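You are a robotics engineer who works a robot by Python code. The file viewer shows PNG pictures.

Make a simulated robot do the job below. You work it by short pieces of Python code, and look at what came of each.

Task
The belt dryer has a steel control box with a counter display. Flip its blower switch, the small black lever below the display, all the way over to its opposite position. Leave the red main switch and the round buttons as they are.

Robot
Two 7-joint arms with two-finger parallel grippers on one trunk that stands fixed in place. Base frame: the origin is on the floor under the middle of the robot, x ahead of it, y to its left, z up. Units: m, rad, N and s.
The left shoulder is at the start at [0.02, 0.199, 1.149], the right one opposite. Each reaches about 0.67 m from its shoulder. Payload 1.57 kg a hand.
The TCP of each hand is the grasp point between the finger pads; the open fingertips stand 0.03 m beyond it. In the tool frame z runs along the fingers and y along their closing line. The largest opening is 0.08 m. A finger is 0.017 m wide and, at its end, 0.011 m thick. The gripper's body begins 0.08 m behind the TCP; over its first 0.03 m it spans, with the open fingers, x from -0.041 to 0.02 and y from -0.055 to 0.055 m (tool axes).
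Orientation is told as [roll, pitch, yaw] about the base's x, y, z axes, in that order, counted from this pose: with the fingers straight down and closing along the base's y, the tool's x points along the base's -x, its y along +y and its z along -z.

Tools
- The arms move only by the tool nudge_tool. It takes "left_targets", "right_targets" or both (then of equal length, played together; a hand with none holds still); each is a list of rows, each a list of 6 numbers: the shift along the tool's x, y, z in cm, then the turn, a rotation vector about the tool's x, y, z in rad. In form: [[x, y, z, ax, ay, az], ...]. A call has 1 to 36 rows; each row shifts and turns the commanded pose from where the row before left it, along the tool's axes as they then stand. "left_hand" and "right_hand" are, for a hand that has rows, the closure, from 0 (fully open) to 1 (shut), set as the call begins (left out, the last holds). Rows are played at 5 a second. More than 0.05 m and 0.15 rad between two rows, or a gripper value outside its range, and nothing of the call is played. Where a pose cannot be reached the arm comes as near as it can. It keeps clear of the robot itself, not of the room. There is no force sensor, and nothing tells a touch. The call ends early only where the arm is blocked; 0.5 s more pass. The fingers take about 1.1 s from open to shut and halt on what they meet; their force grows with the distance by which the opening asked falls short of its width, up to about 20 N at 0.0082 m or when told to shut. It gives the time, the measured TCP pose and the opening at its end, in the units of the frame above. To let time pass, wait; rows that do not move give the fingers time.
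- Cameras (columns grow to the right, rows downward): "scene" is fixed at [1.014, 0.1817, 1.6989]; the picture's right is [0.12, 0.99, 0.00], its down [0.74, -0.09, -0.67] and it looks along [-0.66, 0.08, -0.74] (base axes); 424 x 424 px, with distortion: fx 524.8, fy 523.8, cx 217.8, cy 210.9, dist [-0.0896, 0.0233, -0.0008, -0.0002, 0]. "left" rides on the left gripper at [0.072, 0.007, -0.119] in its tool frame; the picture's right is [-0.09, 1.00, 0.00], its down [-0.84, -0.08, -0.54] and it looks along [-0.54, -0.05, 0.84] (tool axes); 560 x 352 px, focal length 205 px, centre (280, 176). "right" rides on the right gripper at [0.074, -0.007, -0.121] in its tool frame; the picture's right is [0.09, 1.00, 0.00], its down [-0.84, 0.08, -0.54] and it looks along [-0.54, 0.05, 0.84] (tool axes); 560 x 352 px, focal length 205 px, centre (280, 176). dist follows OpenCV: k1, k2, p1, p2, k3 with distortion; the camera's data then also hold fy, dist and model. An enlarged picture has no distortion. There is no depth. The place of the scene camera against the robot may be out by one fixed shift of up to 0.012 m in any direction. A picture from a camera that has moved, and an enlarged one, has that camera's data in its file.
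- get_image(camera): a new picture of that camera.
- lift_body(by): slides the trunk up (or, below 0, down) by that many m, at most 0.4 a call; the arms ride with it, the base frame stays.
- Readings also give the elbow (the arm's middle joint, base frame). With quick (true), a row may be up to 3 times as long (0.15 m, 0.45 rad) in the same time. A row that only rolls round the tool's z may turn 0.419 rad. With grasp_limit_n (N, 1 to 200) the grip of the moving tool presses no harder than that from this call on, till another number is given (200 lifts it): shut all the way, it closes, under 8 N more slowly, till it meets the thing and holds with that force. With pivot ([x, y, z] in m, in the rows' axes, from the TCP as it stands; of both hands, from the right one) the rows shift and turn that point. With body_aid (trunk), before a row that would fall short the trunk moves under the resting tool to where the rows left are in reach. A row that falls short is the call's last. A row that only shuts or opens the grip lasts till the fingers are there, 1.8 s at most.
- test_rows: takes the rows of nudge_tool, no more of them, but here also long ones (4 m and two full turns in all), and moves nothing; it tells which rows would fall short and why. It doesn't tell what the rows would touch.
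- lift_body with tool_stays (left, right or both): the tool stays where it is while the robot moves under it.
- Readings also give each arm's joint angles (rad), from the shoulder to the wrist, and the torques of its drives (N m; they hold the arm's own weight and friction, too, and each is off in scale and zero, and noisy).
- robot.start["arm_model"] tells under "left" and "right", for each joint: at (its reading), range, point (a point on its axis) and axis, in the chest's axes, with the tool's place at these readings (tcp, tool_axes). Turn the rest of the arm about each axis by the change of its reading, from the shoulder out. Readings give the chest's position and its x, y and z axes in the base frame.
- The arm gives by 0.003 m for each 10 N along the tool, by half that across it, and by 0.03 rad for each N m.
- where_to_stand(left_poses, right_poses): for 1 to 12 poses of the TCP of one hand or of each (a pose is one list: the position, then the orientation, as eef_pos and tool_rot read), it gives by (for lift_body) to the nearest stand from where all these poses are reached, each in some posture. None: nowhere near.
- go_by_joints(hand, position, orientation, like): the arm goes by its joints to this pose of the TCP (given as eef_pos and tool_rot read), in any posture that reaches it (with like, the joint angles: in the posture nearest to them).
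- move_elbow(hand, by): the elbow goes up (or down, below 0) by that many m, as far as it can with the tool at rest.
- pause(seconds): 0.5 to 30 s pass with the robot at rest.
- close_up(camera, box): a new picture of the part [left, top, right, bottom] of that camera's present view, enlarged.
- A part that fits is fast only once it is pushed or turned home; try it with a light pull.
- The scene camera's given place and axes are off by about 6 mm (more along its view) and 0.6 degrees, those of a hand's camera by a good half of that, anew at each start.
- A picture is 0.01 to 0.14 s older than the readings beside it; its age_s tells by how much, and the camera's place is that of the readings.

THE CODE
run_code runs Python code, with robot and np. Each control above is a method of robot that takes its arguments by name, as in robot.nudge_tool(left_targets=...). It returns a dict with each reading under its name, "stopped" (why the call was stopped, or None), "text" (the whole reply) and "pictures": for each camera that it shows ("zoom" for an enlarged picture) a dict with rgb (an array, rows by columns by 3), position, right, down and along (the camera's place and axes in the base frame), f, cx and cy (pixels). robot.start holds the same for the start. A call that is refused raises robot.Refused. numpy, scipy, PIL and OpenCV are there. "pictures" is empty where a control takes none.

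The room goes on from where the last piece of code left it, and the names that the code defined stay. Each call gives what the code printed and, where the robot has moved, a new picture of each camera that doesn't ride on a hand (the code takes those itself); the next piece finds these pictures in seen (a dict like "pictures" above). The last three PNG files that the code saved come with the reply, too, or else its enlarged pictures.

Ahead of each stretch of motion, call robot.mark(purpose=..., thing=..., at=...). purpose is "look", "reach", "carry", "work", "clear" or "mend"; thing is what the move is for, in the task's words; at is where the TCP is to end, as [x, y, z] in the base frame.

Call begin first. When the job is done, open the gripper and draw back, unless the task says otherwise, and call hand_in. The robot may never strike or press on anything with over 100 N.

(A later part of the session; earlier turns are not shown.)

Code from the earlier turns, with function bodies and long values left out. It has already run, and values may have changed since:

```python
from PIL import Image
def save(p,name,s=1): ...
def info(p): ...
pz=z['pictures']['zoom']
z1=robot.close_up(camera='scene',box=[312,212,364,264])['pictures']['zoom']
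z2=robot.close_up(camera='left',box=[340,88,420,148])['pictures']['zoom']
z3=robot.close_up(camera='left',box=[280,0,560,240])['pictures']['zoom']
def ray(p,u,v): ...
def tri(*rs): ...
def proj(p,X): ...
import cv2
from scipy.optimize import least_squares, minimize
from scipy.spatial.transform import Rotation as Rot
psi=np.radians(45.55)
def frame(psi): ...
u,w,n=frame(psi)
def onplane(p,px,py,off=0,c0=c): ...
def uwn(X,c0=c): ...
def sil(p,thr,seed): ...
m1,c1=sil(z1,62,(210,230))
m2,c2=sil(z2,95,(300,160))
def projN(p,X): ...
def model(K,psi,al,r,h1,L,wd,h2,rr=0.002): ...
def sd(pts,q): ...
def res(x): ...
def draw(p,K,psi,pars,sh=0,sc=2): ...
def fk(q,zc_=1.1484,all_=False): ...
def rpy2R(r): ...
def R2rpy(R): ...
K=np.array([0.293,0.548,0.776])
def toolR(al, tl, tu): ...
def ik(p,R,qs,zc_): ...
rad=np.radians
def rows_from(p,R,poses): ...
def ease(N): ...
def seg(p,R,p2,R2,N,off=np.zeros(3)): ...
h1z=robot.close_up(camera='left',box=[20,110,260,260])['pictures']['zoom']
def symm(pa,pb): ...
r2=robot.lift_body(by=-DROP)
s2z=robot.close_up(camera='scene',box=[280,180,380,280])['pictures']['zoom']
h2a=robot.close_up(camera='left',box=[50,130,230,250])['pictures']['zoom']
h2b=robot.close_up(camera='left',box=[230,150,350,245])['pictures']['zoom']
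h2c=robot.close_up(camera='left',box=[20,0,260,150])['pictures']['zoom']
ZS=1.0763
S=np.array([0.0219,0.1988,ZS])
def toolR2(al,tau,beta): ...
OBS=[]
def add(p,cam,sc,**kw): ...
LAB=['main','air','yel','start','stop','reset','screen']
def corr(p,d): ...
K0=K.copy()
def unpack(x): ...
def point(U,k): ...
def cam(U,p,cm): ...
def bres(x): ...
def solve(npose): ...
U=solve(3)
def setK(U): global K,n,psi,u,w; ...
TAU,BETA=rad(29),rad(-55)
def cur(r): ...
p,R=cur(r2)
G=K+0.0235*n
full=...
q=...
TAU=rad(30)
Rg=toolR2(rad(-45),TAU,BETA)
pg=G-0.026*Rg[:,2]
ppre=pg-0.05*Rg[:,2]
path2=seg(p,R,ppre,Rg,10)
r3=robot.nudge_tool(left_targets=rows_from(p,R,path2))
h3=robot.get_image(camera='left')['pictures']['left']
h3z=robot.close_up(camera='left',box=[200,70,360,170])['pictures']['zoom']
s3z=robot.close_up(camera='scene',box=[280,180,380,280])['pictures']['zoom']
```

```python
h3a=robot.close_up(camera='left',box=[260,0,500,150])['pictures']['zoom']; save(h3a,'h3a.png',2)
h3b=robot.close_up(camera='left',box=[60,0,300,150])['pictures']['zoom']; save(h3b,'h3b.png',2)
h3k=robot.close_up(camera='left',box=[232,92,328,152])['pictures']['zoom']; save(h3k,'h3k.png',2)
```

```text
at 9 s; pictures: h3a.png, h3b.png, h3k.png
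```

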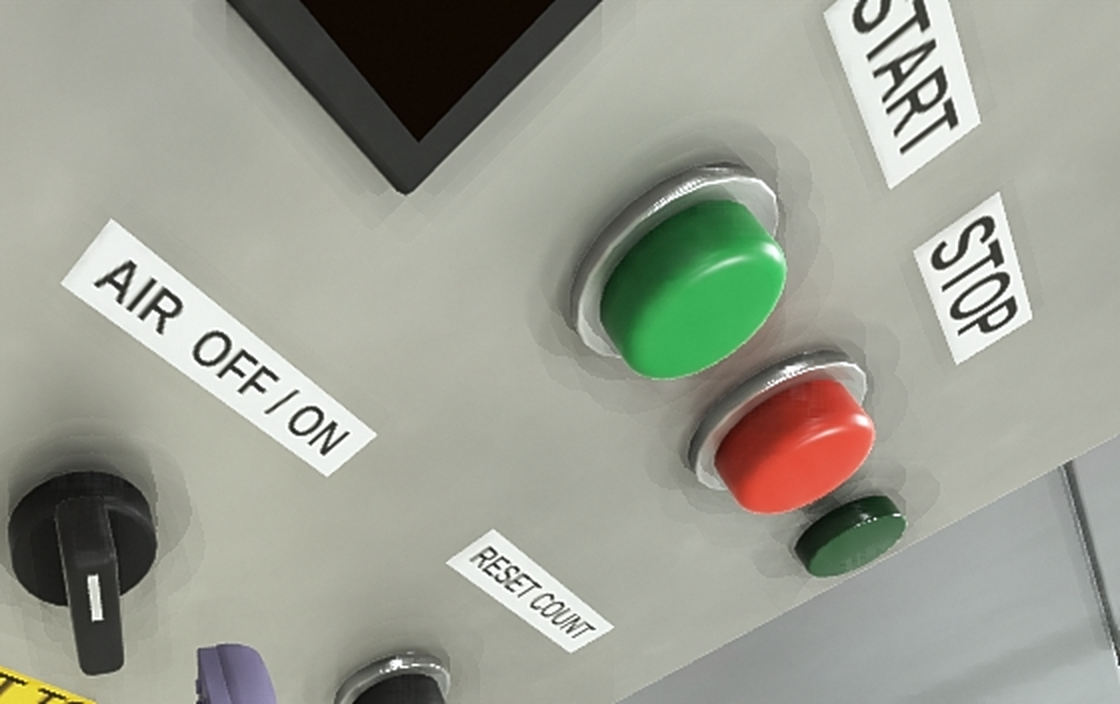

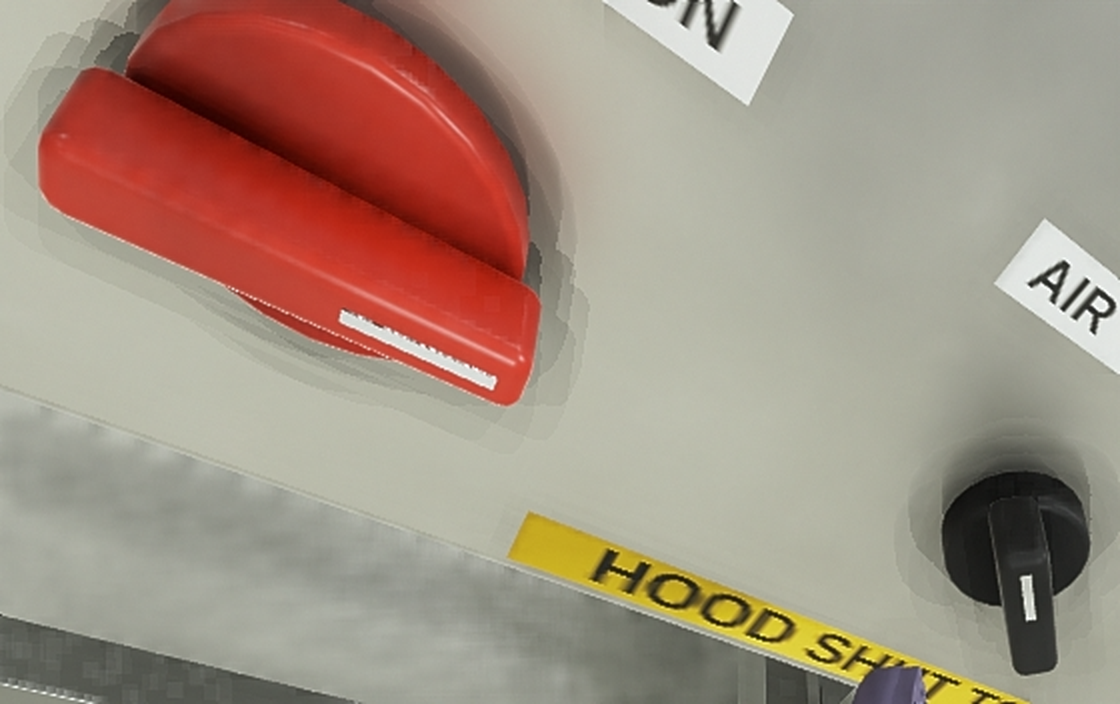

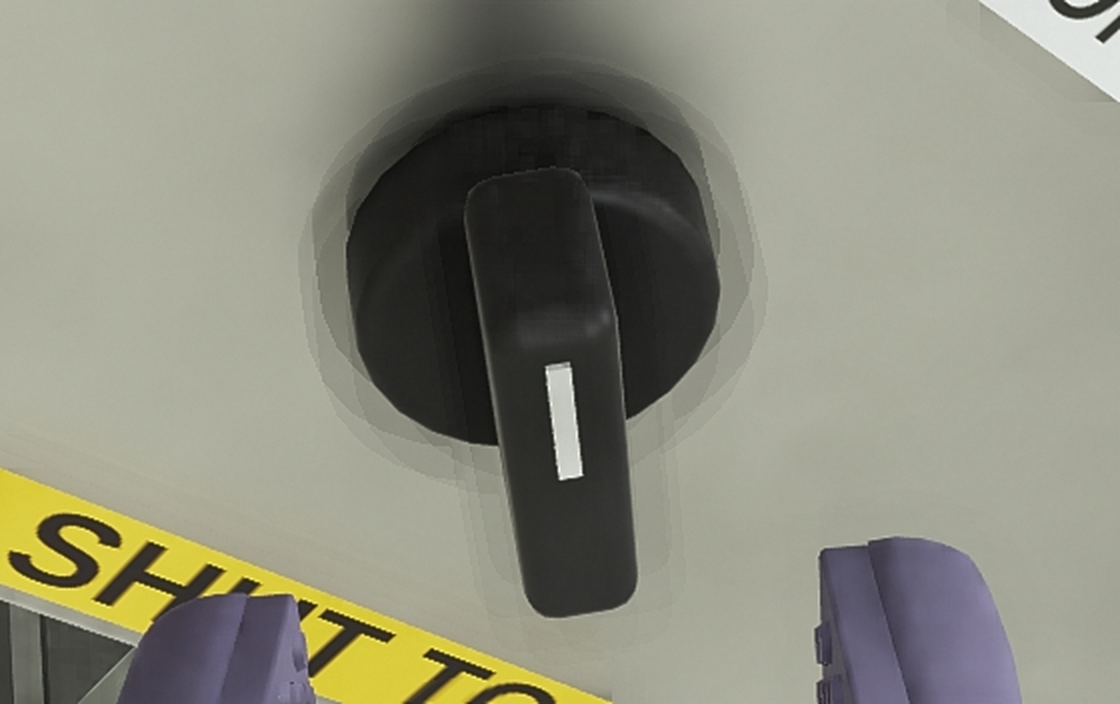

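```python
OBS[:]=[o for o in OBS if not(o[1]=='h0' and o[2].startswith('start'))]
add(h3a,'h3',2,air_tl=(111,218),air_bl=(61,284),air_tr=(378,435),air_br=(329,477),reset_tl=(493,529),reset_bl=(446,562),reset_tr=(614,626),reset_br=(571,654),start_bl=(823,13),start_br=(891,189),start_tr=(981,121),stop_tl=(1000,192),stop_bl=(913,251),stop_br=(958,365),stop_tr=(1032,318),screen_br=(420,142))
add(h3b,'h3',2,main_tr=(794,14),main_br=(749,105),yel_tl=(529,512),yel_bl=(507,556))
add(h3k,'h3',2,mark_a=(557,366),mark_b=(571,478))
U=solve(4); setK(U); print(K)
p3,R3=cur(r3)
ck=cam(U,h3k,'h3')
# fingertip inner corners in tool frame (assume y=+-0.018)
for nm,px,yy in(('L',(293,595),-0.018),('R',(821,549),0.018)):
    for cc_ in(h3k,corr(h3k,U['hand'])):
        o,d=ray(cc_,px[0]/2,px[1]/2); o=R3.T@(o-p3); d=R3.T@d
        print(nm,'at z=.03',o+d*(0.03-o[2])/d[2],'at x=.007',o+d*(0.007-o[0])/d[0],'cam',o)
# lever fit
m3,c3=sil(h3k,58,(270,150))
cams=[(ck,c3),(cam(U,z1,'s'),c1),(cam(U,z2,'h0'),c2)]
def res2(x):
    Kx=K+x[0]*u+x[1]*w; out=[]
    d,l=model(Kx,psi,*x[2:8])
    for (p_,cc),wt in zip(cams,(1,0.5,0.3)):
        out.append(wt*np.minimum(sd(projN(p_,d),cc[::3]+.5),sd(projN(p_,l),cc[::3]+.5)))
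    return np.concatenate(out)
s=least_squares(res2,np.r_[0,0,-0.785,0.016,0.01,0.038,0.011,0.03],loss='cauchy',x_scale=[.001,.001,.01]+[.001]*5); print(s.x,np.degrees(s.x[2]))
Kf=K+s.x[0]*u+s.x[1]*w; lev=s.x[2:8].copy(); print(Kf)
Image.fromarray(np.hstack([draw(ck,Kf,psi,lev)[:,250:850],draw(cams[1][0],Kf,psi,lev)[:704,200:650],draw(cams[2][0],Kf,psi,lev)[:,350:800]])).save('s.png')
```

```text
rms 0.509559217256217 psi 44.832903475110044
psi 0.7824817788694779 +- 
off -0.0015642725365939466 +- 0.0009679344374145558
soff 0.002531987510492817 +- 
hand [-0.0016  0.0031 -0.0106 -0.0022 -0.0014 -0.0007] +- [0.0023 0.0018 0.002  0.0019 0.0016 0.0022]
scene [-0.001   0.0006  0.0003 -0.0009  0.0046 -0.0035] +- 
lab [[-0.1676 -0.0828  0.0426  0.0565]
 [-0.0354  0.0446  0.0425  0.0563]
 [-0.0854  0.1147 -0.0682 -0.053 ]
 [ 0.037   0.0819  0.1472  0.1612]
 [ 0.1019  0.147   0.1471  0.161 ]
 [ 0.0969  0.1713  0.0422  0.0562]
 [-0.1674 -0.003   0.0967  0.1559]] +- 
mark [-0.0072  0.0109  0.0028  0.001   0.0306] +- [0.0033 0.0012 0.0033 0.0013 0.0005]
pose [[-0.0001 -0.     -0.0002 -0.     -0.0001  0.    ]
 [ 0.0002  0.0003  0.0002 -0.0004  0.0008 -0.    ]
 [-0.0002  0.0001 -0.0002 -0.0002 -0.0005  0.0003]
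 [ 0.     -0.0003  0.0001  0.0004 -0.0002 -0.0004]] +- 
[0.2952 0.5524 0.776 ]
L at z=.03 [ 0.007  -0.0168  0.03  ] at x=.007 [ 0.007  -0.0168  0.03  ] cam [ 0.0713  0.0073 -0.1215]
L at z=.03 [ 0.0053 -0.0201  0.03  ] at x=.007 [ 0.007  -0.0194  0.0261] cam [ 0.0746  0.0061 -0.1321]
R at z=.03 [0.007  0.0192 0.03  ] at x=.007 [0.007  0.0192 0.03  ] cam [ 0.0713  0.0073 -0.1215]
R at z=.03 [0.0053 0.0184 0.03  ] at x=.007 [0.007  0.0181 0.0261] cam [ 0.0746  0.0061 -0.1321]
[-0.0002 -0.0007 -0.7778  0.0166  0.011   0.0392  0.0095  0.0295] -44.56551581446455
[0.295  0.5522 0.7753]
at 9 s; pictures: s.png
```

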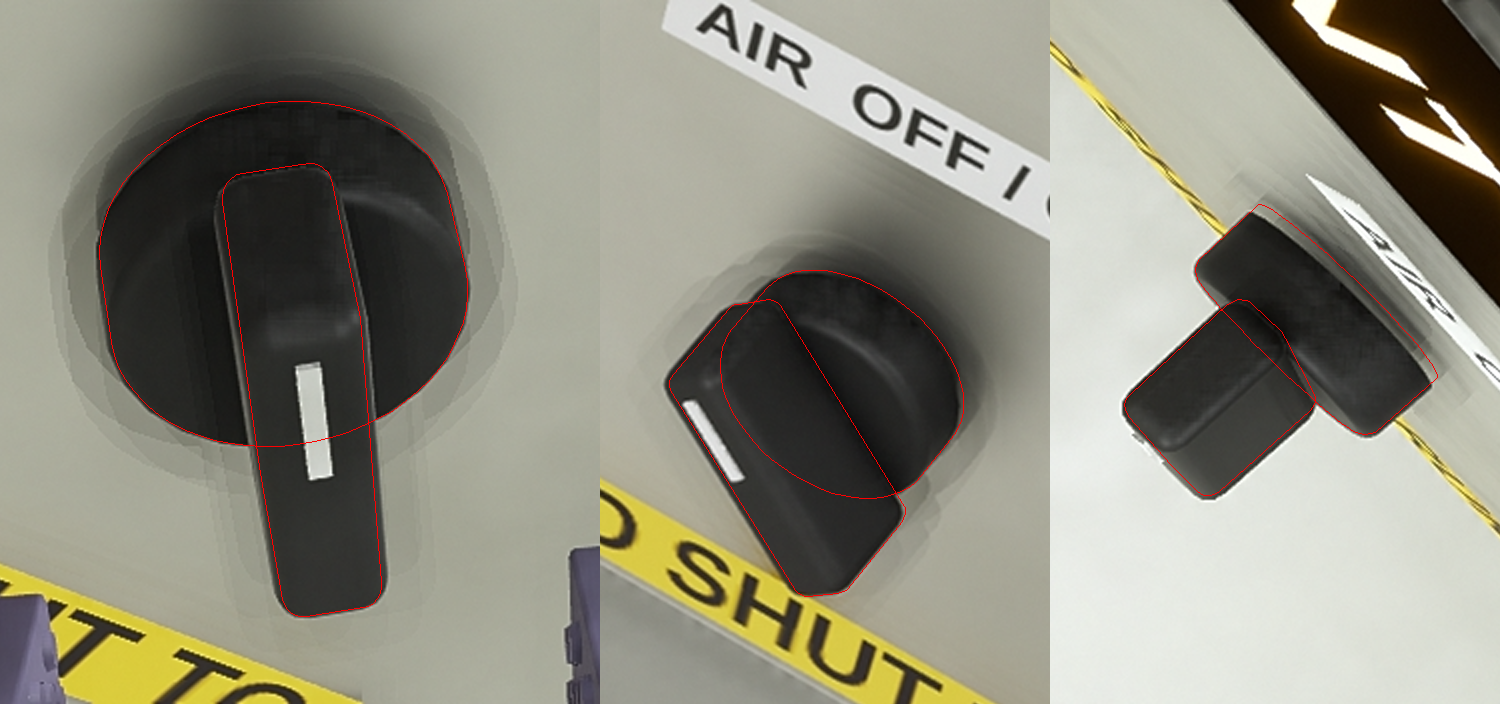

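```python
s3f=robot.close_up(camera='scene',box=[300,215,360,275])['pictures']['zoom']
def drawf(p_,pp,RR,op,sc=2,im=None):
    if im is None: im=cv2.resize(p_['rgb'],None,fx=sc,fy=sc,interpolation=cv2.INTER_CUBIC)
    for sg in(-1,1):
        V=np.array([[x,sg*y,z] for x in(-0.0085,0.0085) for y in(op/2,op/2+0.011) for z in(0.0,0.03)])
        q_=projN(p_,pp+V@RR.T)*sc
        for i in range(8):
            for j in range(i):
                if bin(i^j).count('1')==1: cv2.line(im,tuple(int(round(v)) for v in q_[i]),tuple(int(round(v)) for v in q_[j]),(0,255,0),1)
    return im
cs=cam(U,s3f,'s')
Image.fromarray(drawf(cs,p3,R3,0.036,im=draw(cs,Kf,psi,lev))).save('s.png')
Image.fromarray(drawf(corr(h3z,U['hand']),p3,R3,0.036)).save('s2.png')
```

```text
at 9 s; pictures: s.png, s2.png
```

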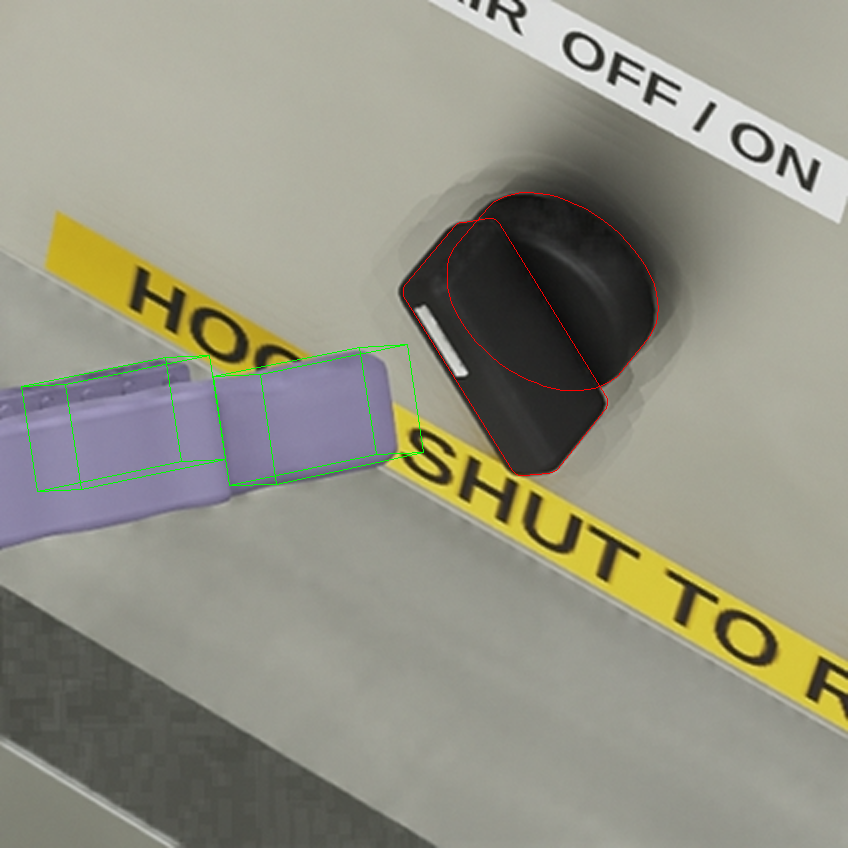

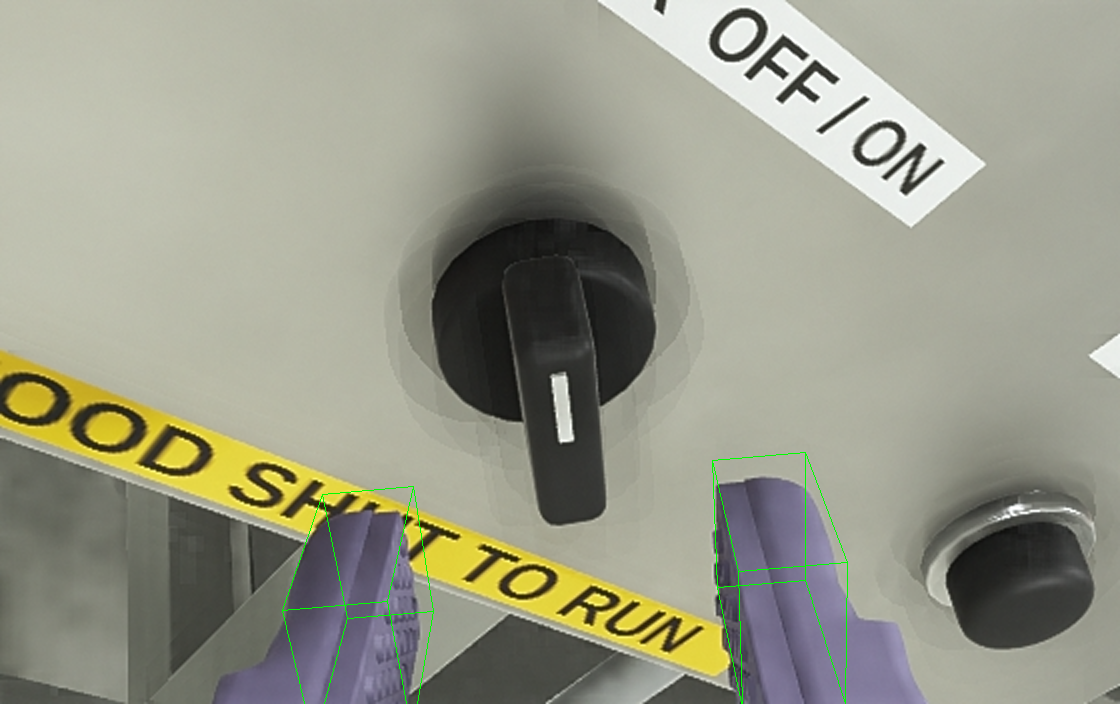

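```python
ZT=0.0275; YC=-0.0007
def lever_pts(al):
    e=np.sin(al)*u+np.cos(al)*w; g=np.cos(al)*u-np.sin(al)*w
    prof=[(b*0.005,h) for b in(-1,1) for h in np.linspace(0.011,0.028,35)]+[(b*(0.003+0.002*np.cos(t)),0.028+0.002*np.sin(t)) for b in(-1,1) for t in np.linspace(0,np.pi/2,6)]
    return np.array([Kf+a*e+b*g+h*n for a in np.linspace(-0.018,0.018,37) for b,h in prof])
def grip_pose(al,nt,tau=None,beta=None):
    RR=toolR2(al,TAU if tau is None else tau,BETA if beta is None else beta); Lp=lever_pts(al)
    tip=Kf+nt*n
    for it in range(30):
        Q=(Lp-tip)@RR; m=(abs(Q[:,0])<=0.0085)&(Q[:,2]<=0)
        lo,hi=Q[m,1].min(),Q[m,1].max()
        xa=((Kf+0.022*n-tip)@RR)[0]
        tip=tip+0.7*RR[:,1]*(lo+hi)/2+0.7*RR[:,0]*xa
        tip=tip+RR[:,2]*((nt-(tip-Kf)@n)/(RR[:,2]@n))
    return tip-ZT*RR[:,2]-YC*RR[:,1],RR,hi-lo
def NT(a): return np.interp(a,[-45,0,45],[0.018,0.0195,0.020])
for a in(-45,-30,-15,0,15,30,45,50):
    pp,RR,op=grip_pose(rad(a),NT(a)); print(a,pp,uwn(pp+ZT*RR[:,2],Kf),round(op,4),round(float(np.linalg.norm(pp-0.21*RR[:,2]-S)),4))
pg,Rg,_=grip_pose(rad(-45),NT(-45))
print('delta in tool',R3.T@(pg-p3),Rot.from_matrix(R3.T@Rg).as_rotvec())
path3=seg(p3,R3,pg,Rg,5)
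robot.mark(purpose='reach',thing='blower switch',at=[float(v) for v in pg])
r4=robot.nudge_tool(left_targets=rows_from(p3,R3,path3)); print(r4['text']); p4,R4=cur(r4); print('err in tool',R4.T@(pg-p4),Rot.from_matrix(R4.T@Rg).as_rotvec())
h4z=robot.close_up(camera='left',box=[220,105,340,180])['pictures']['zoom']
s4f=robot.close_up(camera='scene',box=[300,215,360,275])['pictures']['zoom']
ch=corr(h4z,U['hand']); cs=cam(U,s4f,'s')
Image.fromarray(draw(ch,Kf,psi,lev)).save('s2.png')
Image.fromarray(drawf(cs,p4,R4,0.036,im=draw(cs,Kf,psi,lev))).save('s.png')
```

```text
-45 [0.3182 0.5162 0.7823] [ 0.0023 -0.0009  0.0181] 0.0114 0.4507
-30 [0.3184 0.5156 0.7823] [ 0.002  -0.0009  0.0187] 0.0131 0.4507
-15 [0.3186 0.515  0.7824] [ 0.0017 -0.0009  0.0192] 0.0144 0.4507
0 [0.3189 0.5145 0.7824] [ 0.0016 -0.0008  0.0198] 0.015 0.4507
15 [0.319  0.5143 0.7823] [ 0.0016 -0.0009  0.02  ] 0.0152 0.4508
30 [0.3193 0.5143 0.7821] [ 0.0017 -0.0011  0.0202] 0.0149 0.4511
45 [0.3192 0.514  0.782 ] [ 0.0015 -0.0012  0.0203] 0.0149 0.4511
50 [0.3191 0.5139 0.7821] [ 0.0013 -0.0011  0.0203] 0.0151 0.4509
delta in tool [ 0.0011 -0.0005  0.0522] [ 0.0011 -0.0053 -0.0002]
clock: 10.3
left_eef_pos: [0.3193, 0.5164, 0.782]
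left_tool_rot: [1.188, 0.71, 0.087]
left_gripper_width: 0.036
left_joint angles: [0.834, 0.028, 1.005, 0.634, -2.056, -1.269, -0.513]
left_joint torques: [12.14, 3.41, -3.09, 1.1, -1.0, -0.33, 0.11]
left_elbow: [0.2082, 0.2312, 0.9234]
right_eef_pos: [0.2959, 0.012, 0.8958]
right_tool_rot: [0.0, 0.0, 0.0]
right_gripper_width: 0.0802
right_joint angles: [1.515, 0.127, -1.388, 1.669, 1.532, -1.751, 1.531]
right_joint torques: [7.0, -0.27, 3.37, 0.7, 0.03, -0.08, -0.07]
right_elbow: [0.2587, -0.203, 1.0674]
left joints allow a turn about the tool's z of: [2.618, -3.491]
trunk travel left (down, up): [-0.451, 0.789]
chest position: [0.0019, -0.0001, 1.076]
chest axes: [[1.0, 0.0, 0.0], [0.0, 1.0, 0.0], [0.0, 0.0, 1.0]]
err in tool [ 0.001  -0.0005  0.0001] [ 0.0008 -0.0046 -0.0005]
at 10 s; pictures: scene, s2.png, s.png
```

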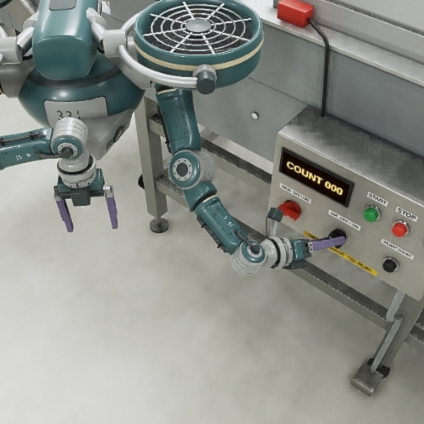

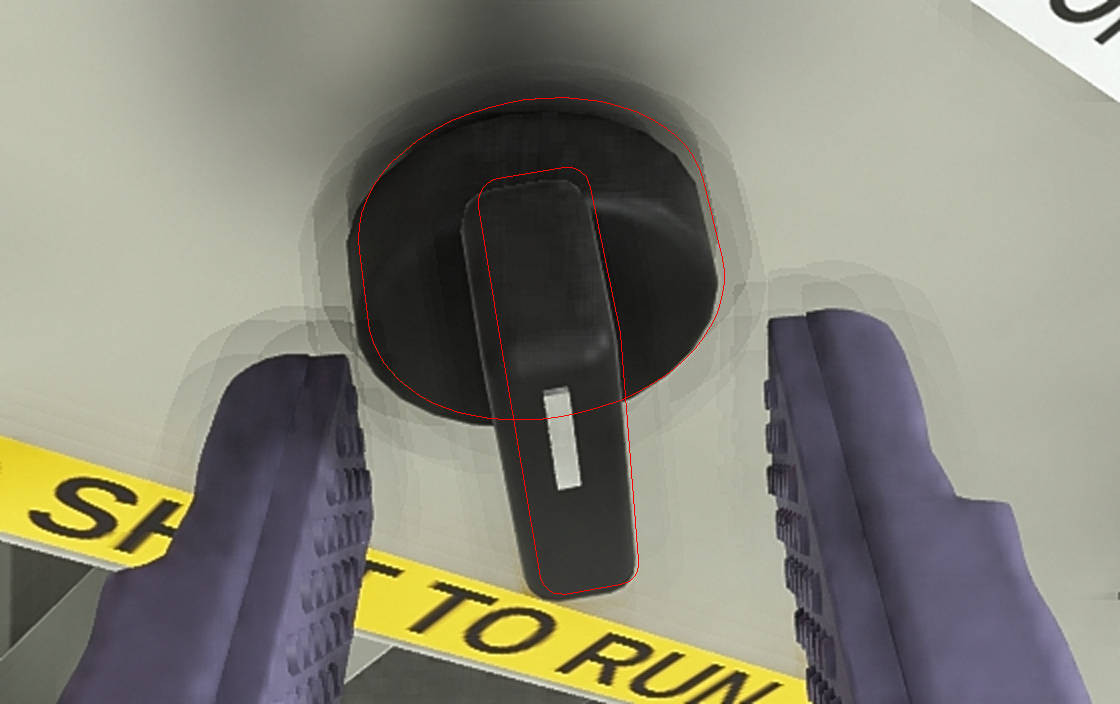

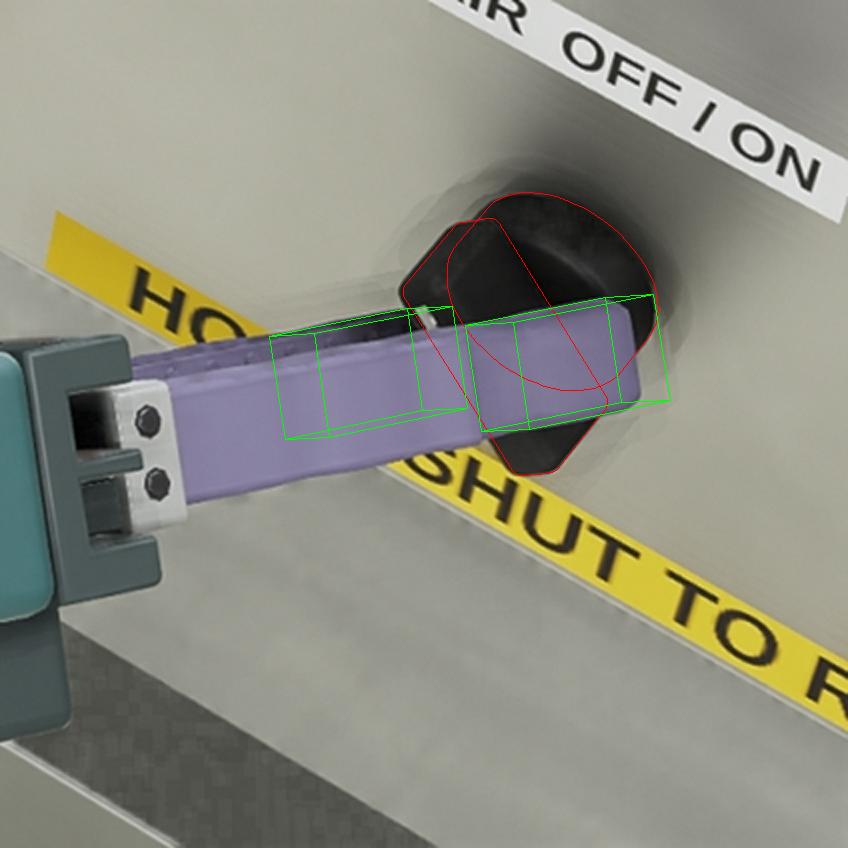

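```python
robot.mark(purpose='work',thing='blower switch',at=[float(v) for v in pg])
r5=robot.nudge_tool(left_targets=[[0,0,0,0,0,0]],left_hand=1.0,grasp_limit_n=12); print(r5['text']); p5,R5=cur(r5); print('err in tool',R5.T@(pg-p5),Rot.from_matrix(R5.T@Rg).as_rotvec())
h5z=robot.close_up(camera='left',box=[220,105,340,180])['pictures']['zoom']
Image.fromarray(draw(corr(h5z,U['hand']),Kf,psi,lev)).save('s2.png')
turn=[grip_pose(rad(a),NT(a))[:2] for a in -45+94*ease(16)]
rows5=rows_from(pg,Rg,turn); print(np.round(rows5,3)); print(robot.test_rows(left_targets=rows5)['text'])
```

```text
clock: 12.3
left_eef_pos: [0.319, 0.516, 0.7819]
left_tool_rot: [1.176, 0.706, 0.074]
left_gripper_width: 0.0123
left_joint angles: [0.827, 0.012, 1.011, 0.675, -2.046, -1.248, -0.539]
left_joint torques: [13.43, 6.05, -4.27, 2.32, -2.17, -0.31, 0.0]
left_elbow: [0.2029, 0.226, 0.9253]
right_eef_pos: [0.2957, 0.0114, 0.8963]
right_tool_rot: [0.0, 0.0, 0.0]
right_gripper_width: 0.0802
right_joint angles: [1.515, 0.127, -1.388, 1.669, 1.532, -1.752, 1.531]
right_joint torques: [6.77, 0.01, 3.27, 0.81, 0.03, -0.08, -0.08]
right_elbow: [0.2587, -0.203, 1.0674]
left joints allow a turn about the tool's z of: [2.618, -3.491]
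trunk travel left (down, up): [-0.451, 0.789]
chest position: [-0.0004, -0.0003, 1.0769]
chest axes: [[1.0, 0.0, -0.0001], [0.0, 1.0, -0.0007], [0.0001, 0.0007, 1.0]]
err in tool [ 0.0009 -0.0001  0.0003] [-0.0028  0.0061 -0.0005]
[[-0.004 -0.004 -0.014  0.    -0.     0.069]
 [-0.004 -0.005 -0.019 -0.     0.     0.087]
 [-0.005  0.001 -0.021 -0.    -0.     0.102]
 [-0.004 -0.01  -0.027  0.     0.     0.113]
 [-0.004 -0.005 -0.028 -0.    -0.     0.119]
 [-0.005  0.005 -0.026 -0.     0.     0.123]
 [-0.005 -0.003 -0.03  -0.    -0.     0.123]
 [-0.006  0.008 -0.02   0.     0.     0.122]
 [-0.007  0.01  -0.004 -0.     0.     0.118]
 [-0.006 -0.    -0.009  0.     0.     0.113]
 [-0.007  0.012 -0.002  0.     0.     0.106]
 [-0.008  0.012 -0.001  0.    -0.     0.099]
 [-0.009  0.012 -0.    -0.     0.     0.09 ]
 [-0.007 -0.013 -0.014  0.    -0.     0.08 ]
 [-0.006 -0.    -0.005  0.    -0.     0.067]
 [-0.004 -0.013 -0.007 -0.     0.     0.053]]
every row is in reach
at 12 s; pictures: scene, s2.png
```

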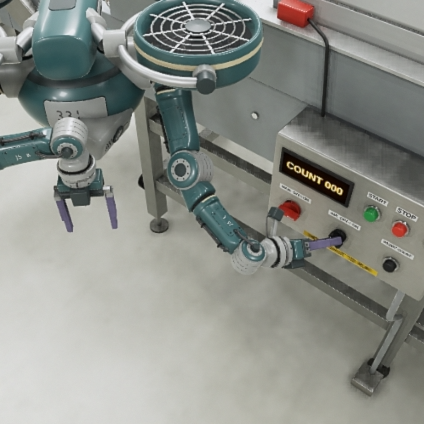

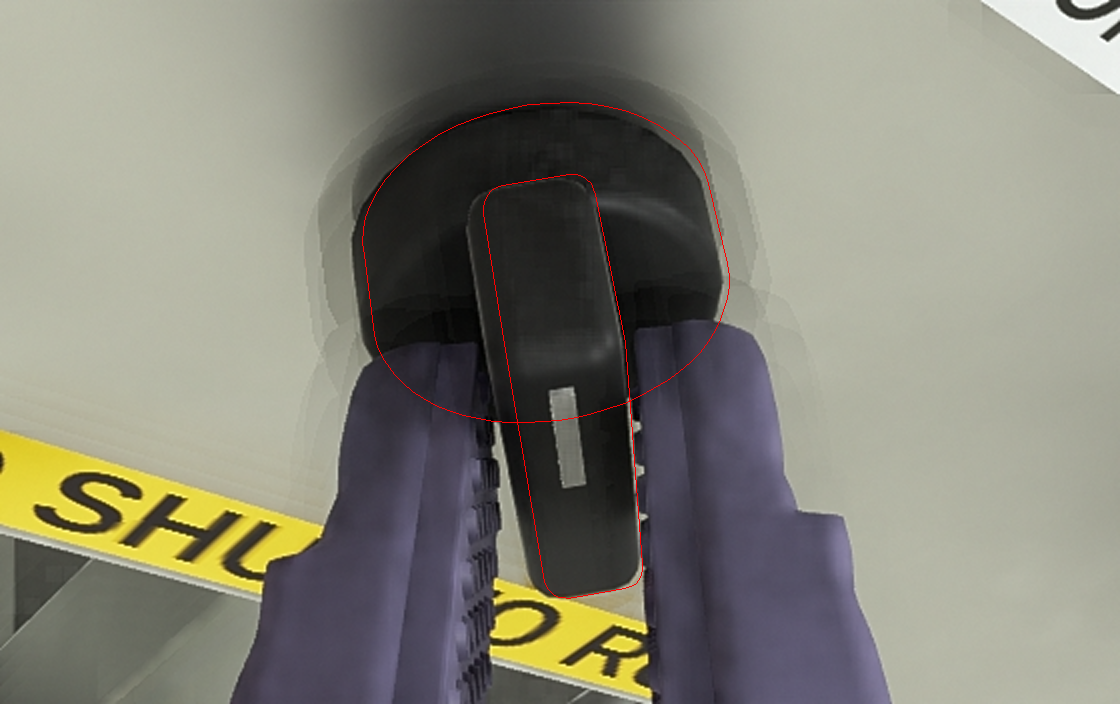

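```python
robot.mark(purpose='work',thing='blower switch',at=[float(v) for v in turn[-1][0]])
r6=robot.nudge_tool(left_targets=rows5); print(r6['text']); p6,R6=cur(r6); print('err in tool',R6.T@(turn[-1][0]-p6),Rot.from_matrix(R6.T@turn[-1][1]).as_rotvec())
h6=robot.get_image(camera='left')['pictures']['left']; save(h6,'l.png',2)
h6z=robot.close_up(camera='left',box=[220,105,340,180])['pictures']['zoom']
s6f=robot.close_up(camera='scene',box=[300,215,360,275])['pictures']['zoom']
lev2=lev.copy(); lev2[0]=rad(45)
Image.fromarray(draw(corr(h6z,U['hand']),Kf,psi,lev2)).save('s2.png')
Image.fromarray(draw(cam(U,s6f,'s'),Kf,psi,lev2)).save('s.png')
```

```text
clock: 16.1
left_eef_pos: [0.3193, 0.5129, 0.7821]
left_tool_rot: [-1.163, 0.772, -2.506]
left_gripper_width: 0.016
left_joint angles: [0.874, 0.01, 1.134, 0.621, -2.196, -1.241, -2.061]
left_joint torques: [11.97, 2.86, -3.57, 1.13, -1.29, 0.44, -0.18]
left_elbow: [0.2094, 0.2249, 0.9318]
right_eef_pos: [0.2956, 0.0115, 0.8961]
right_tool_rot: [0.0, 0.0, 0.0]
right_gripper_width: 0.0802
right_joint angles: [1.513, 0.127, -1.389, 1.669, 1.531, -1.751, 1.531]
right_joint torques: [6.94, 0.2, 3.35, 0.89, 0.04, -0.05, -0.07]
right_elbow: [0.2587, -0.203, 1.0674]
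left joints allow a turn about the tool's z of: [1.047, -5.061]
trunk travel left (down, up): [-0.451, 0.789]
chest position: [-0.0006, -0.0003, 1.0772]
chest axes: [[1.0, 0.0, -0.0002], [0.0, 1.0, -0.0006], [0.0002, 0.0006, 1.0]]
err in tool [ 0.0003 -0.0001  0.001 ] [-0.0034 -0.0006  0.0024]
at 16 s; pictures: scene, l.png, s2.png, s.png
```

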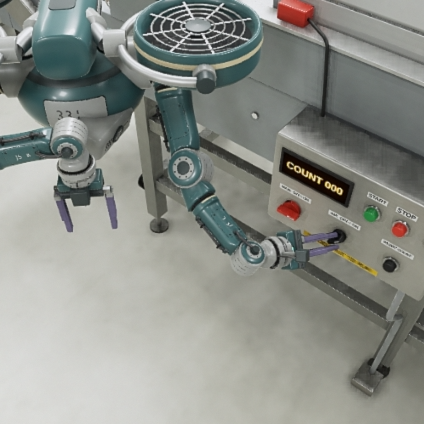

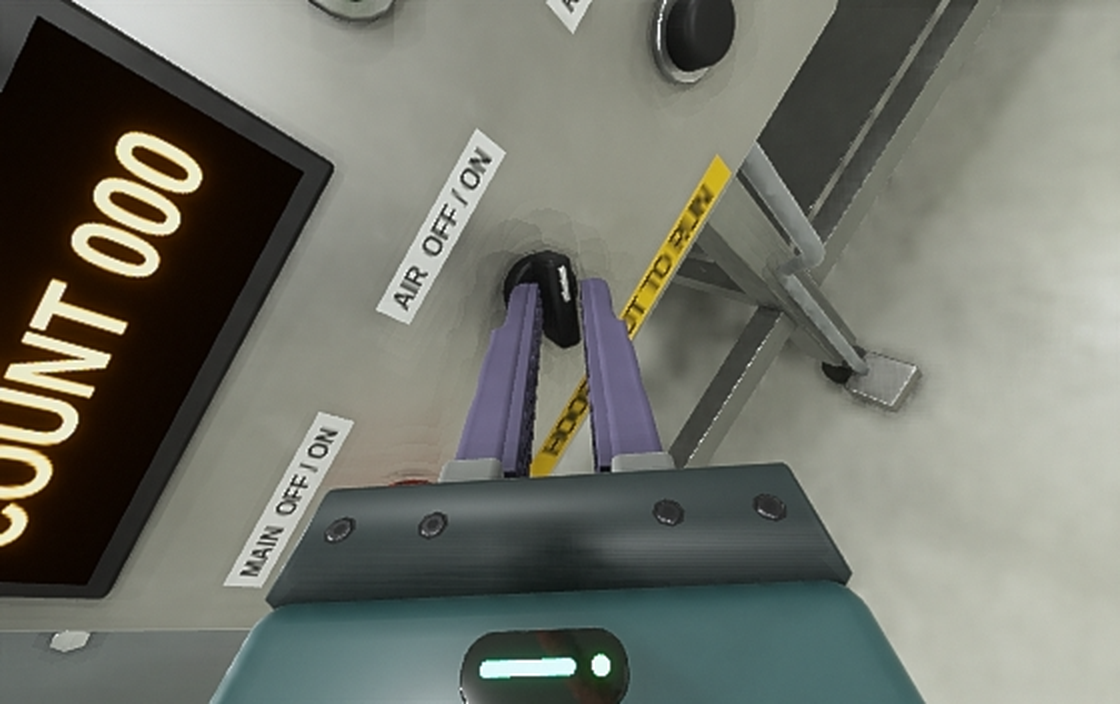

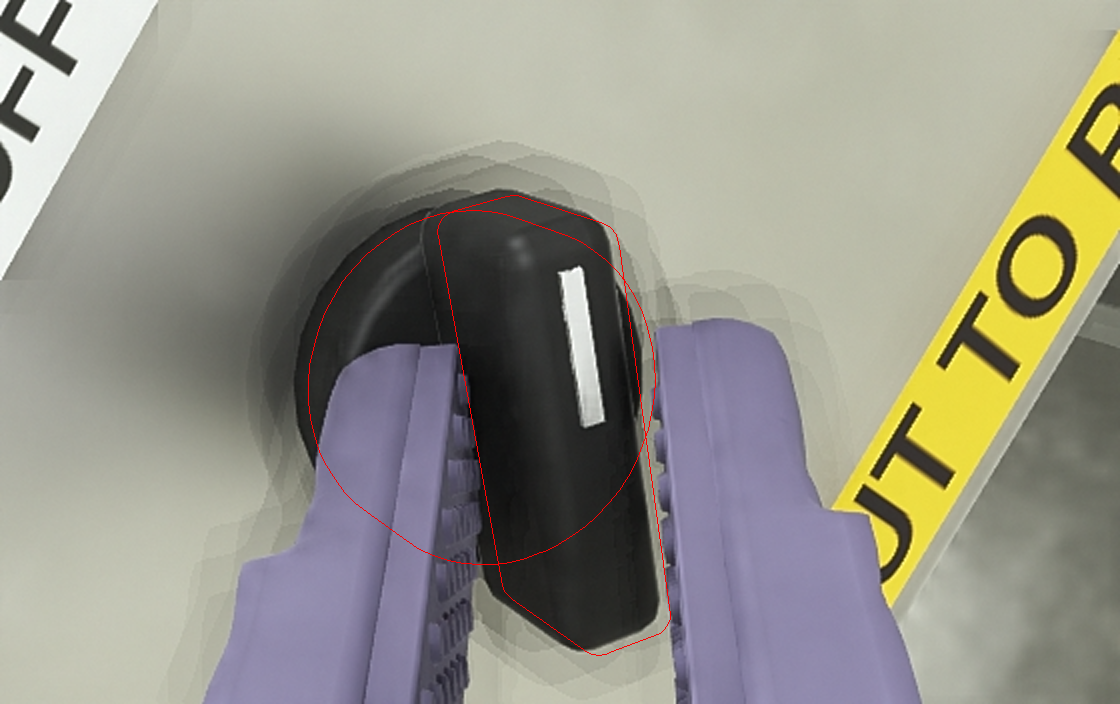

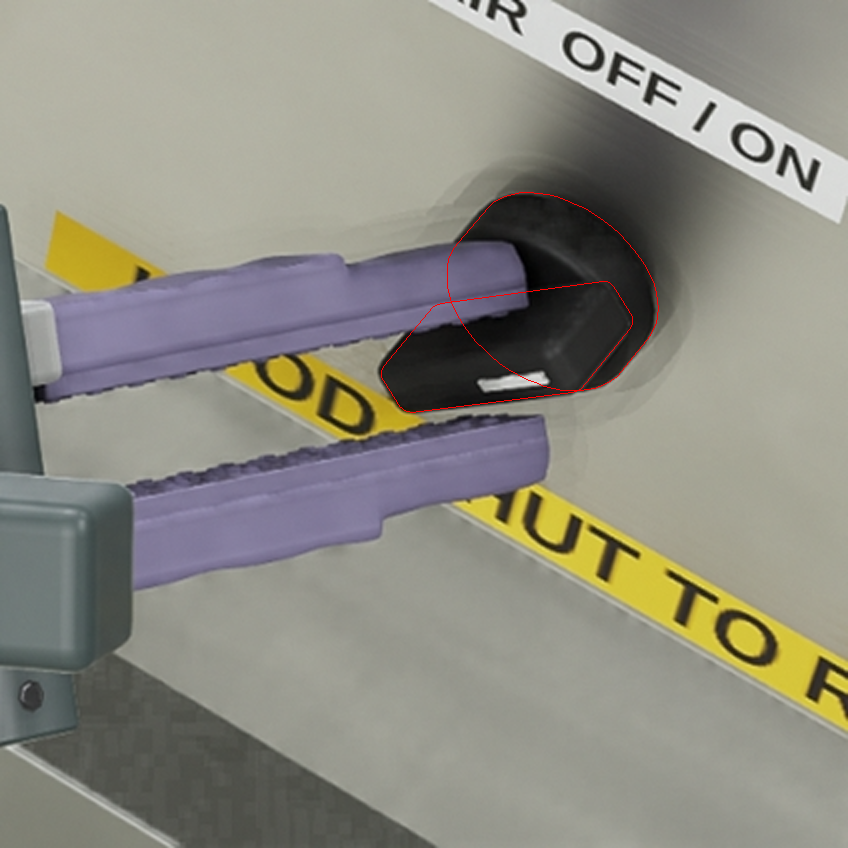

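```python
def mark_angle(pc,seed,thr=170):
    g=cv2.cvtColor(pc['rgb'],cv2.COLOR_RGB2GRAY); nl,lab=cv2.connectedComponents((g>thr).astype(np.uint8))
    assert lab[seed[1],seed[0]]>0
    ys,xs=np.nonzero(lab==lab[seed[1],seed[0]]); c0=Kf+0.0305*n; Q=[]
    for x,y in zip(xs,ys):
        o,d=ray(pc,x+.5,y+.5); X=o+d*((c0-o)@n)/(d@n); Q.append([(X-c0)@u,(X-c0)@w])
    Q=np.array(Q); v=np.linalg.svd(Q-Q.mean(0),full_matrices=False)[2][0]
    if v[1]<0: v=-v
    return round(float(np.degrees(np.arctan2(v[0],v[1]))),1),Q.mean(0),len(Q)
print('before',mark_angle(ck,(282,210)),mark_angle(corr(h4z,U['hand']),(281,220)),mark_angle(cam(U,z1,'s'),(157,220),130))
print('now',mark_angle(corr(h6z,U['hand']),(291,173)),mark_angle(cam(U,s6f,'s'),(257,191),130))
y6=R6[:,1]; print('hand',np.degrees(np.arctan2(-(y6@w),y6@u)))
```

```text
before (-45.1, array([-0.0065,  0.0066]), 668) (-44.9, array([-0.0064,  0.0052]), 550) (-44.4, array([-0.0068,  0.0063]), 315)
now (44.9, array([0.0065, 0.0083]), 851) (45.0, array([0.0067, 0.0064]), 190)
hand 48.81972972440207
at 16 s; pictures: none, as the robot has not moved
```

```python
pend=p6-0.11*R6[:,2]
back=[[0,0,-d,0,0,0] for d in(1.3,2.0,2.5,2.4,1.8,1.0)]
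t=robot.test_rows(left_targets=back)['text']; print(t); assert 'every row' in t
robot.mark(purpose='clear',thing='blower switch',at=[float(v) for v in pend])
r7=robot.nudge_tool(left_targets=[[0,0,0,0,0,0]],left_hand=0.7); print(r7['left_gripper_width'],r7['stopped'])
assert r7['left_gripper_width']>0.021
r8=robot.nudge_tool(left_targets=back,left_hand=0.0); print(r8['text'])
h8=robot.get_image(camera='left')['pictures']['left']; save(h8,'l.png',2)
s8=robot.close_up(camera='scene',box=[260,140,424,304])['pictures']['zoom']; save(s8,'s8.png',2)
s8f=robot.close_up(camera='scene',box=[300,215,360,275])['pictures']['zoom']
Image.fromarray(draw(cam(U,s8f,'s'),Kf,psi,lev2)).save('s.png')
print(mark_angle(cam(U,s8f,'s'),(257,191),130))
```

```text
every row is in reach
0.0242 None
clock: 19.2
left_eef_pos: [0.3536, 0.4146, 0.8151]
left_tool_rot: [-1.16, 0.767, -2.513]
left_gripper_width: 0.0799
left_joint angles: [0.951, -0.257, 1.107, 0.728, -2.274, -1.426, -2.094]
left_joint torques: [12.4, 0.86, -3.81, 0.34, -1.03, -0.45, 0.14]
left_elbow: [0.2195, 0.1601, 0.949]
right_eef_pos: [0.2948, 0.0122, 0.8956]
right_tool_rot: [0.0, 0.0, 0.0]
right_gripper_width: 0.0802
right_joint angles: [1.513, 0.129, -1.388, 1.669, 1.531, -1.751, 1.531]
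right_joint torques: [7.06, 0.12, 3.23, 0.76, 0.01, -0.06, -0.06]
right_elbow: [0.2587, -0.203, 1.0674]
left joints allow a turn about the tool's z of: [1.047, -5.061]
trunk travel left (down, up): [-0.451, 0.789]
chest position: [-0.0004, 0.0002, 1.077]
chest axes: [[1.0, 0.0, 0.0], [0.0, 1.0, 0.0], [0.0, 0.0, 1.0]]
(44.9, array([0.0066, 0.0063]), 203)
at 19 s; pictures: scene, l.png, s8.png, s.png
```

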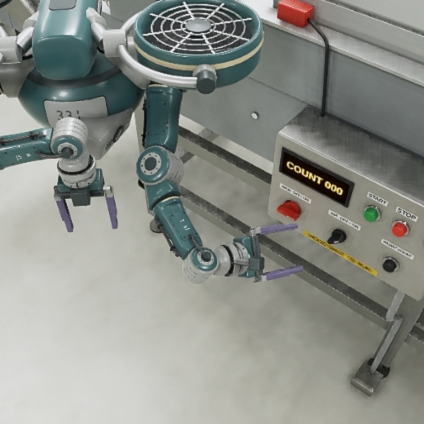

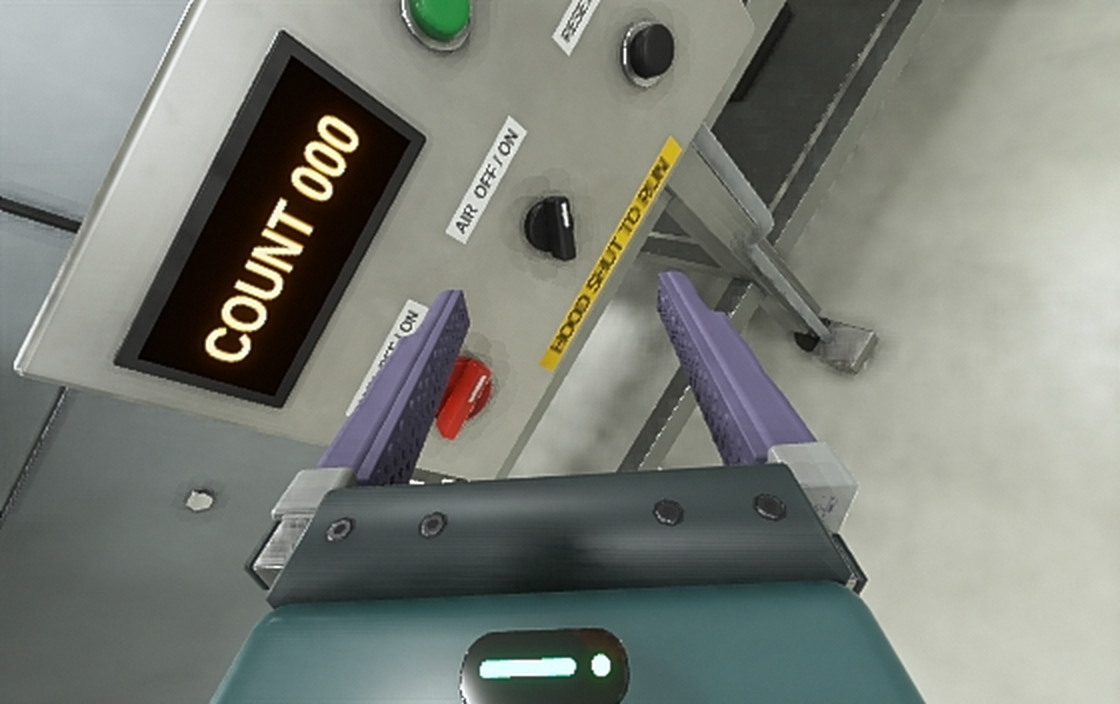

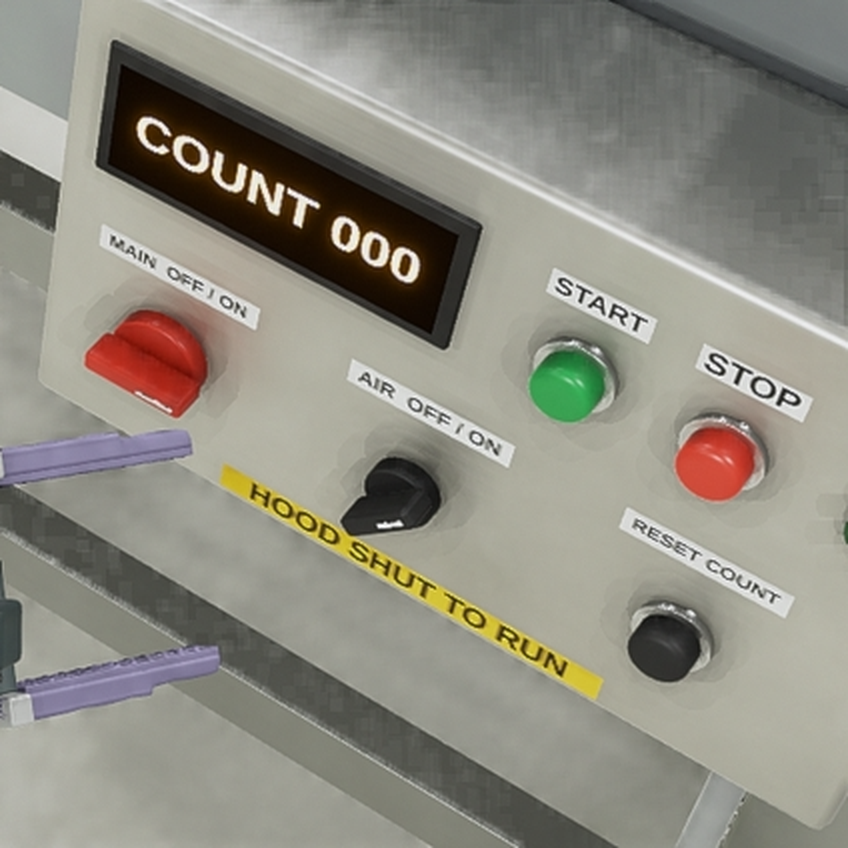

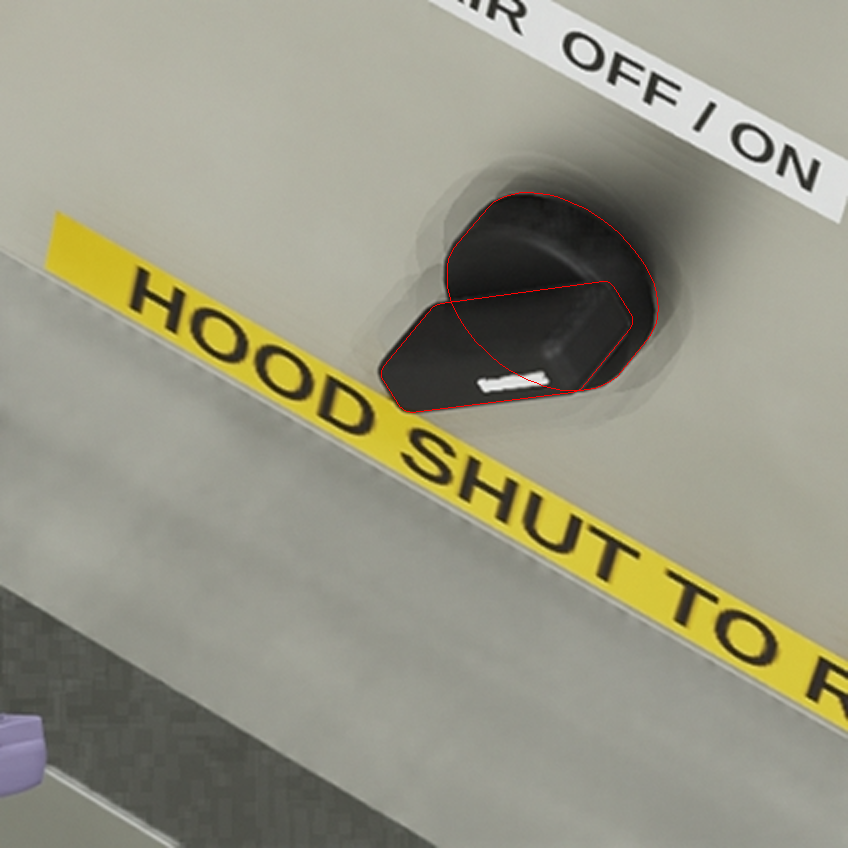

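Request:
hand_in()

```text
Handed in.
```

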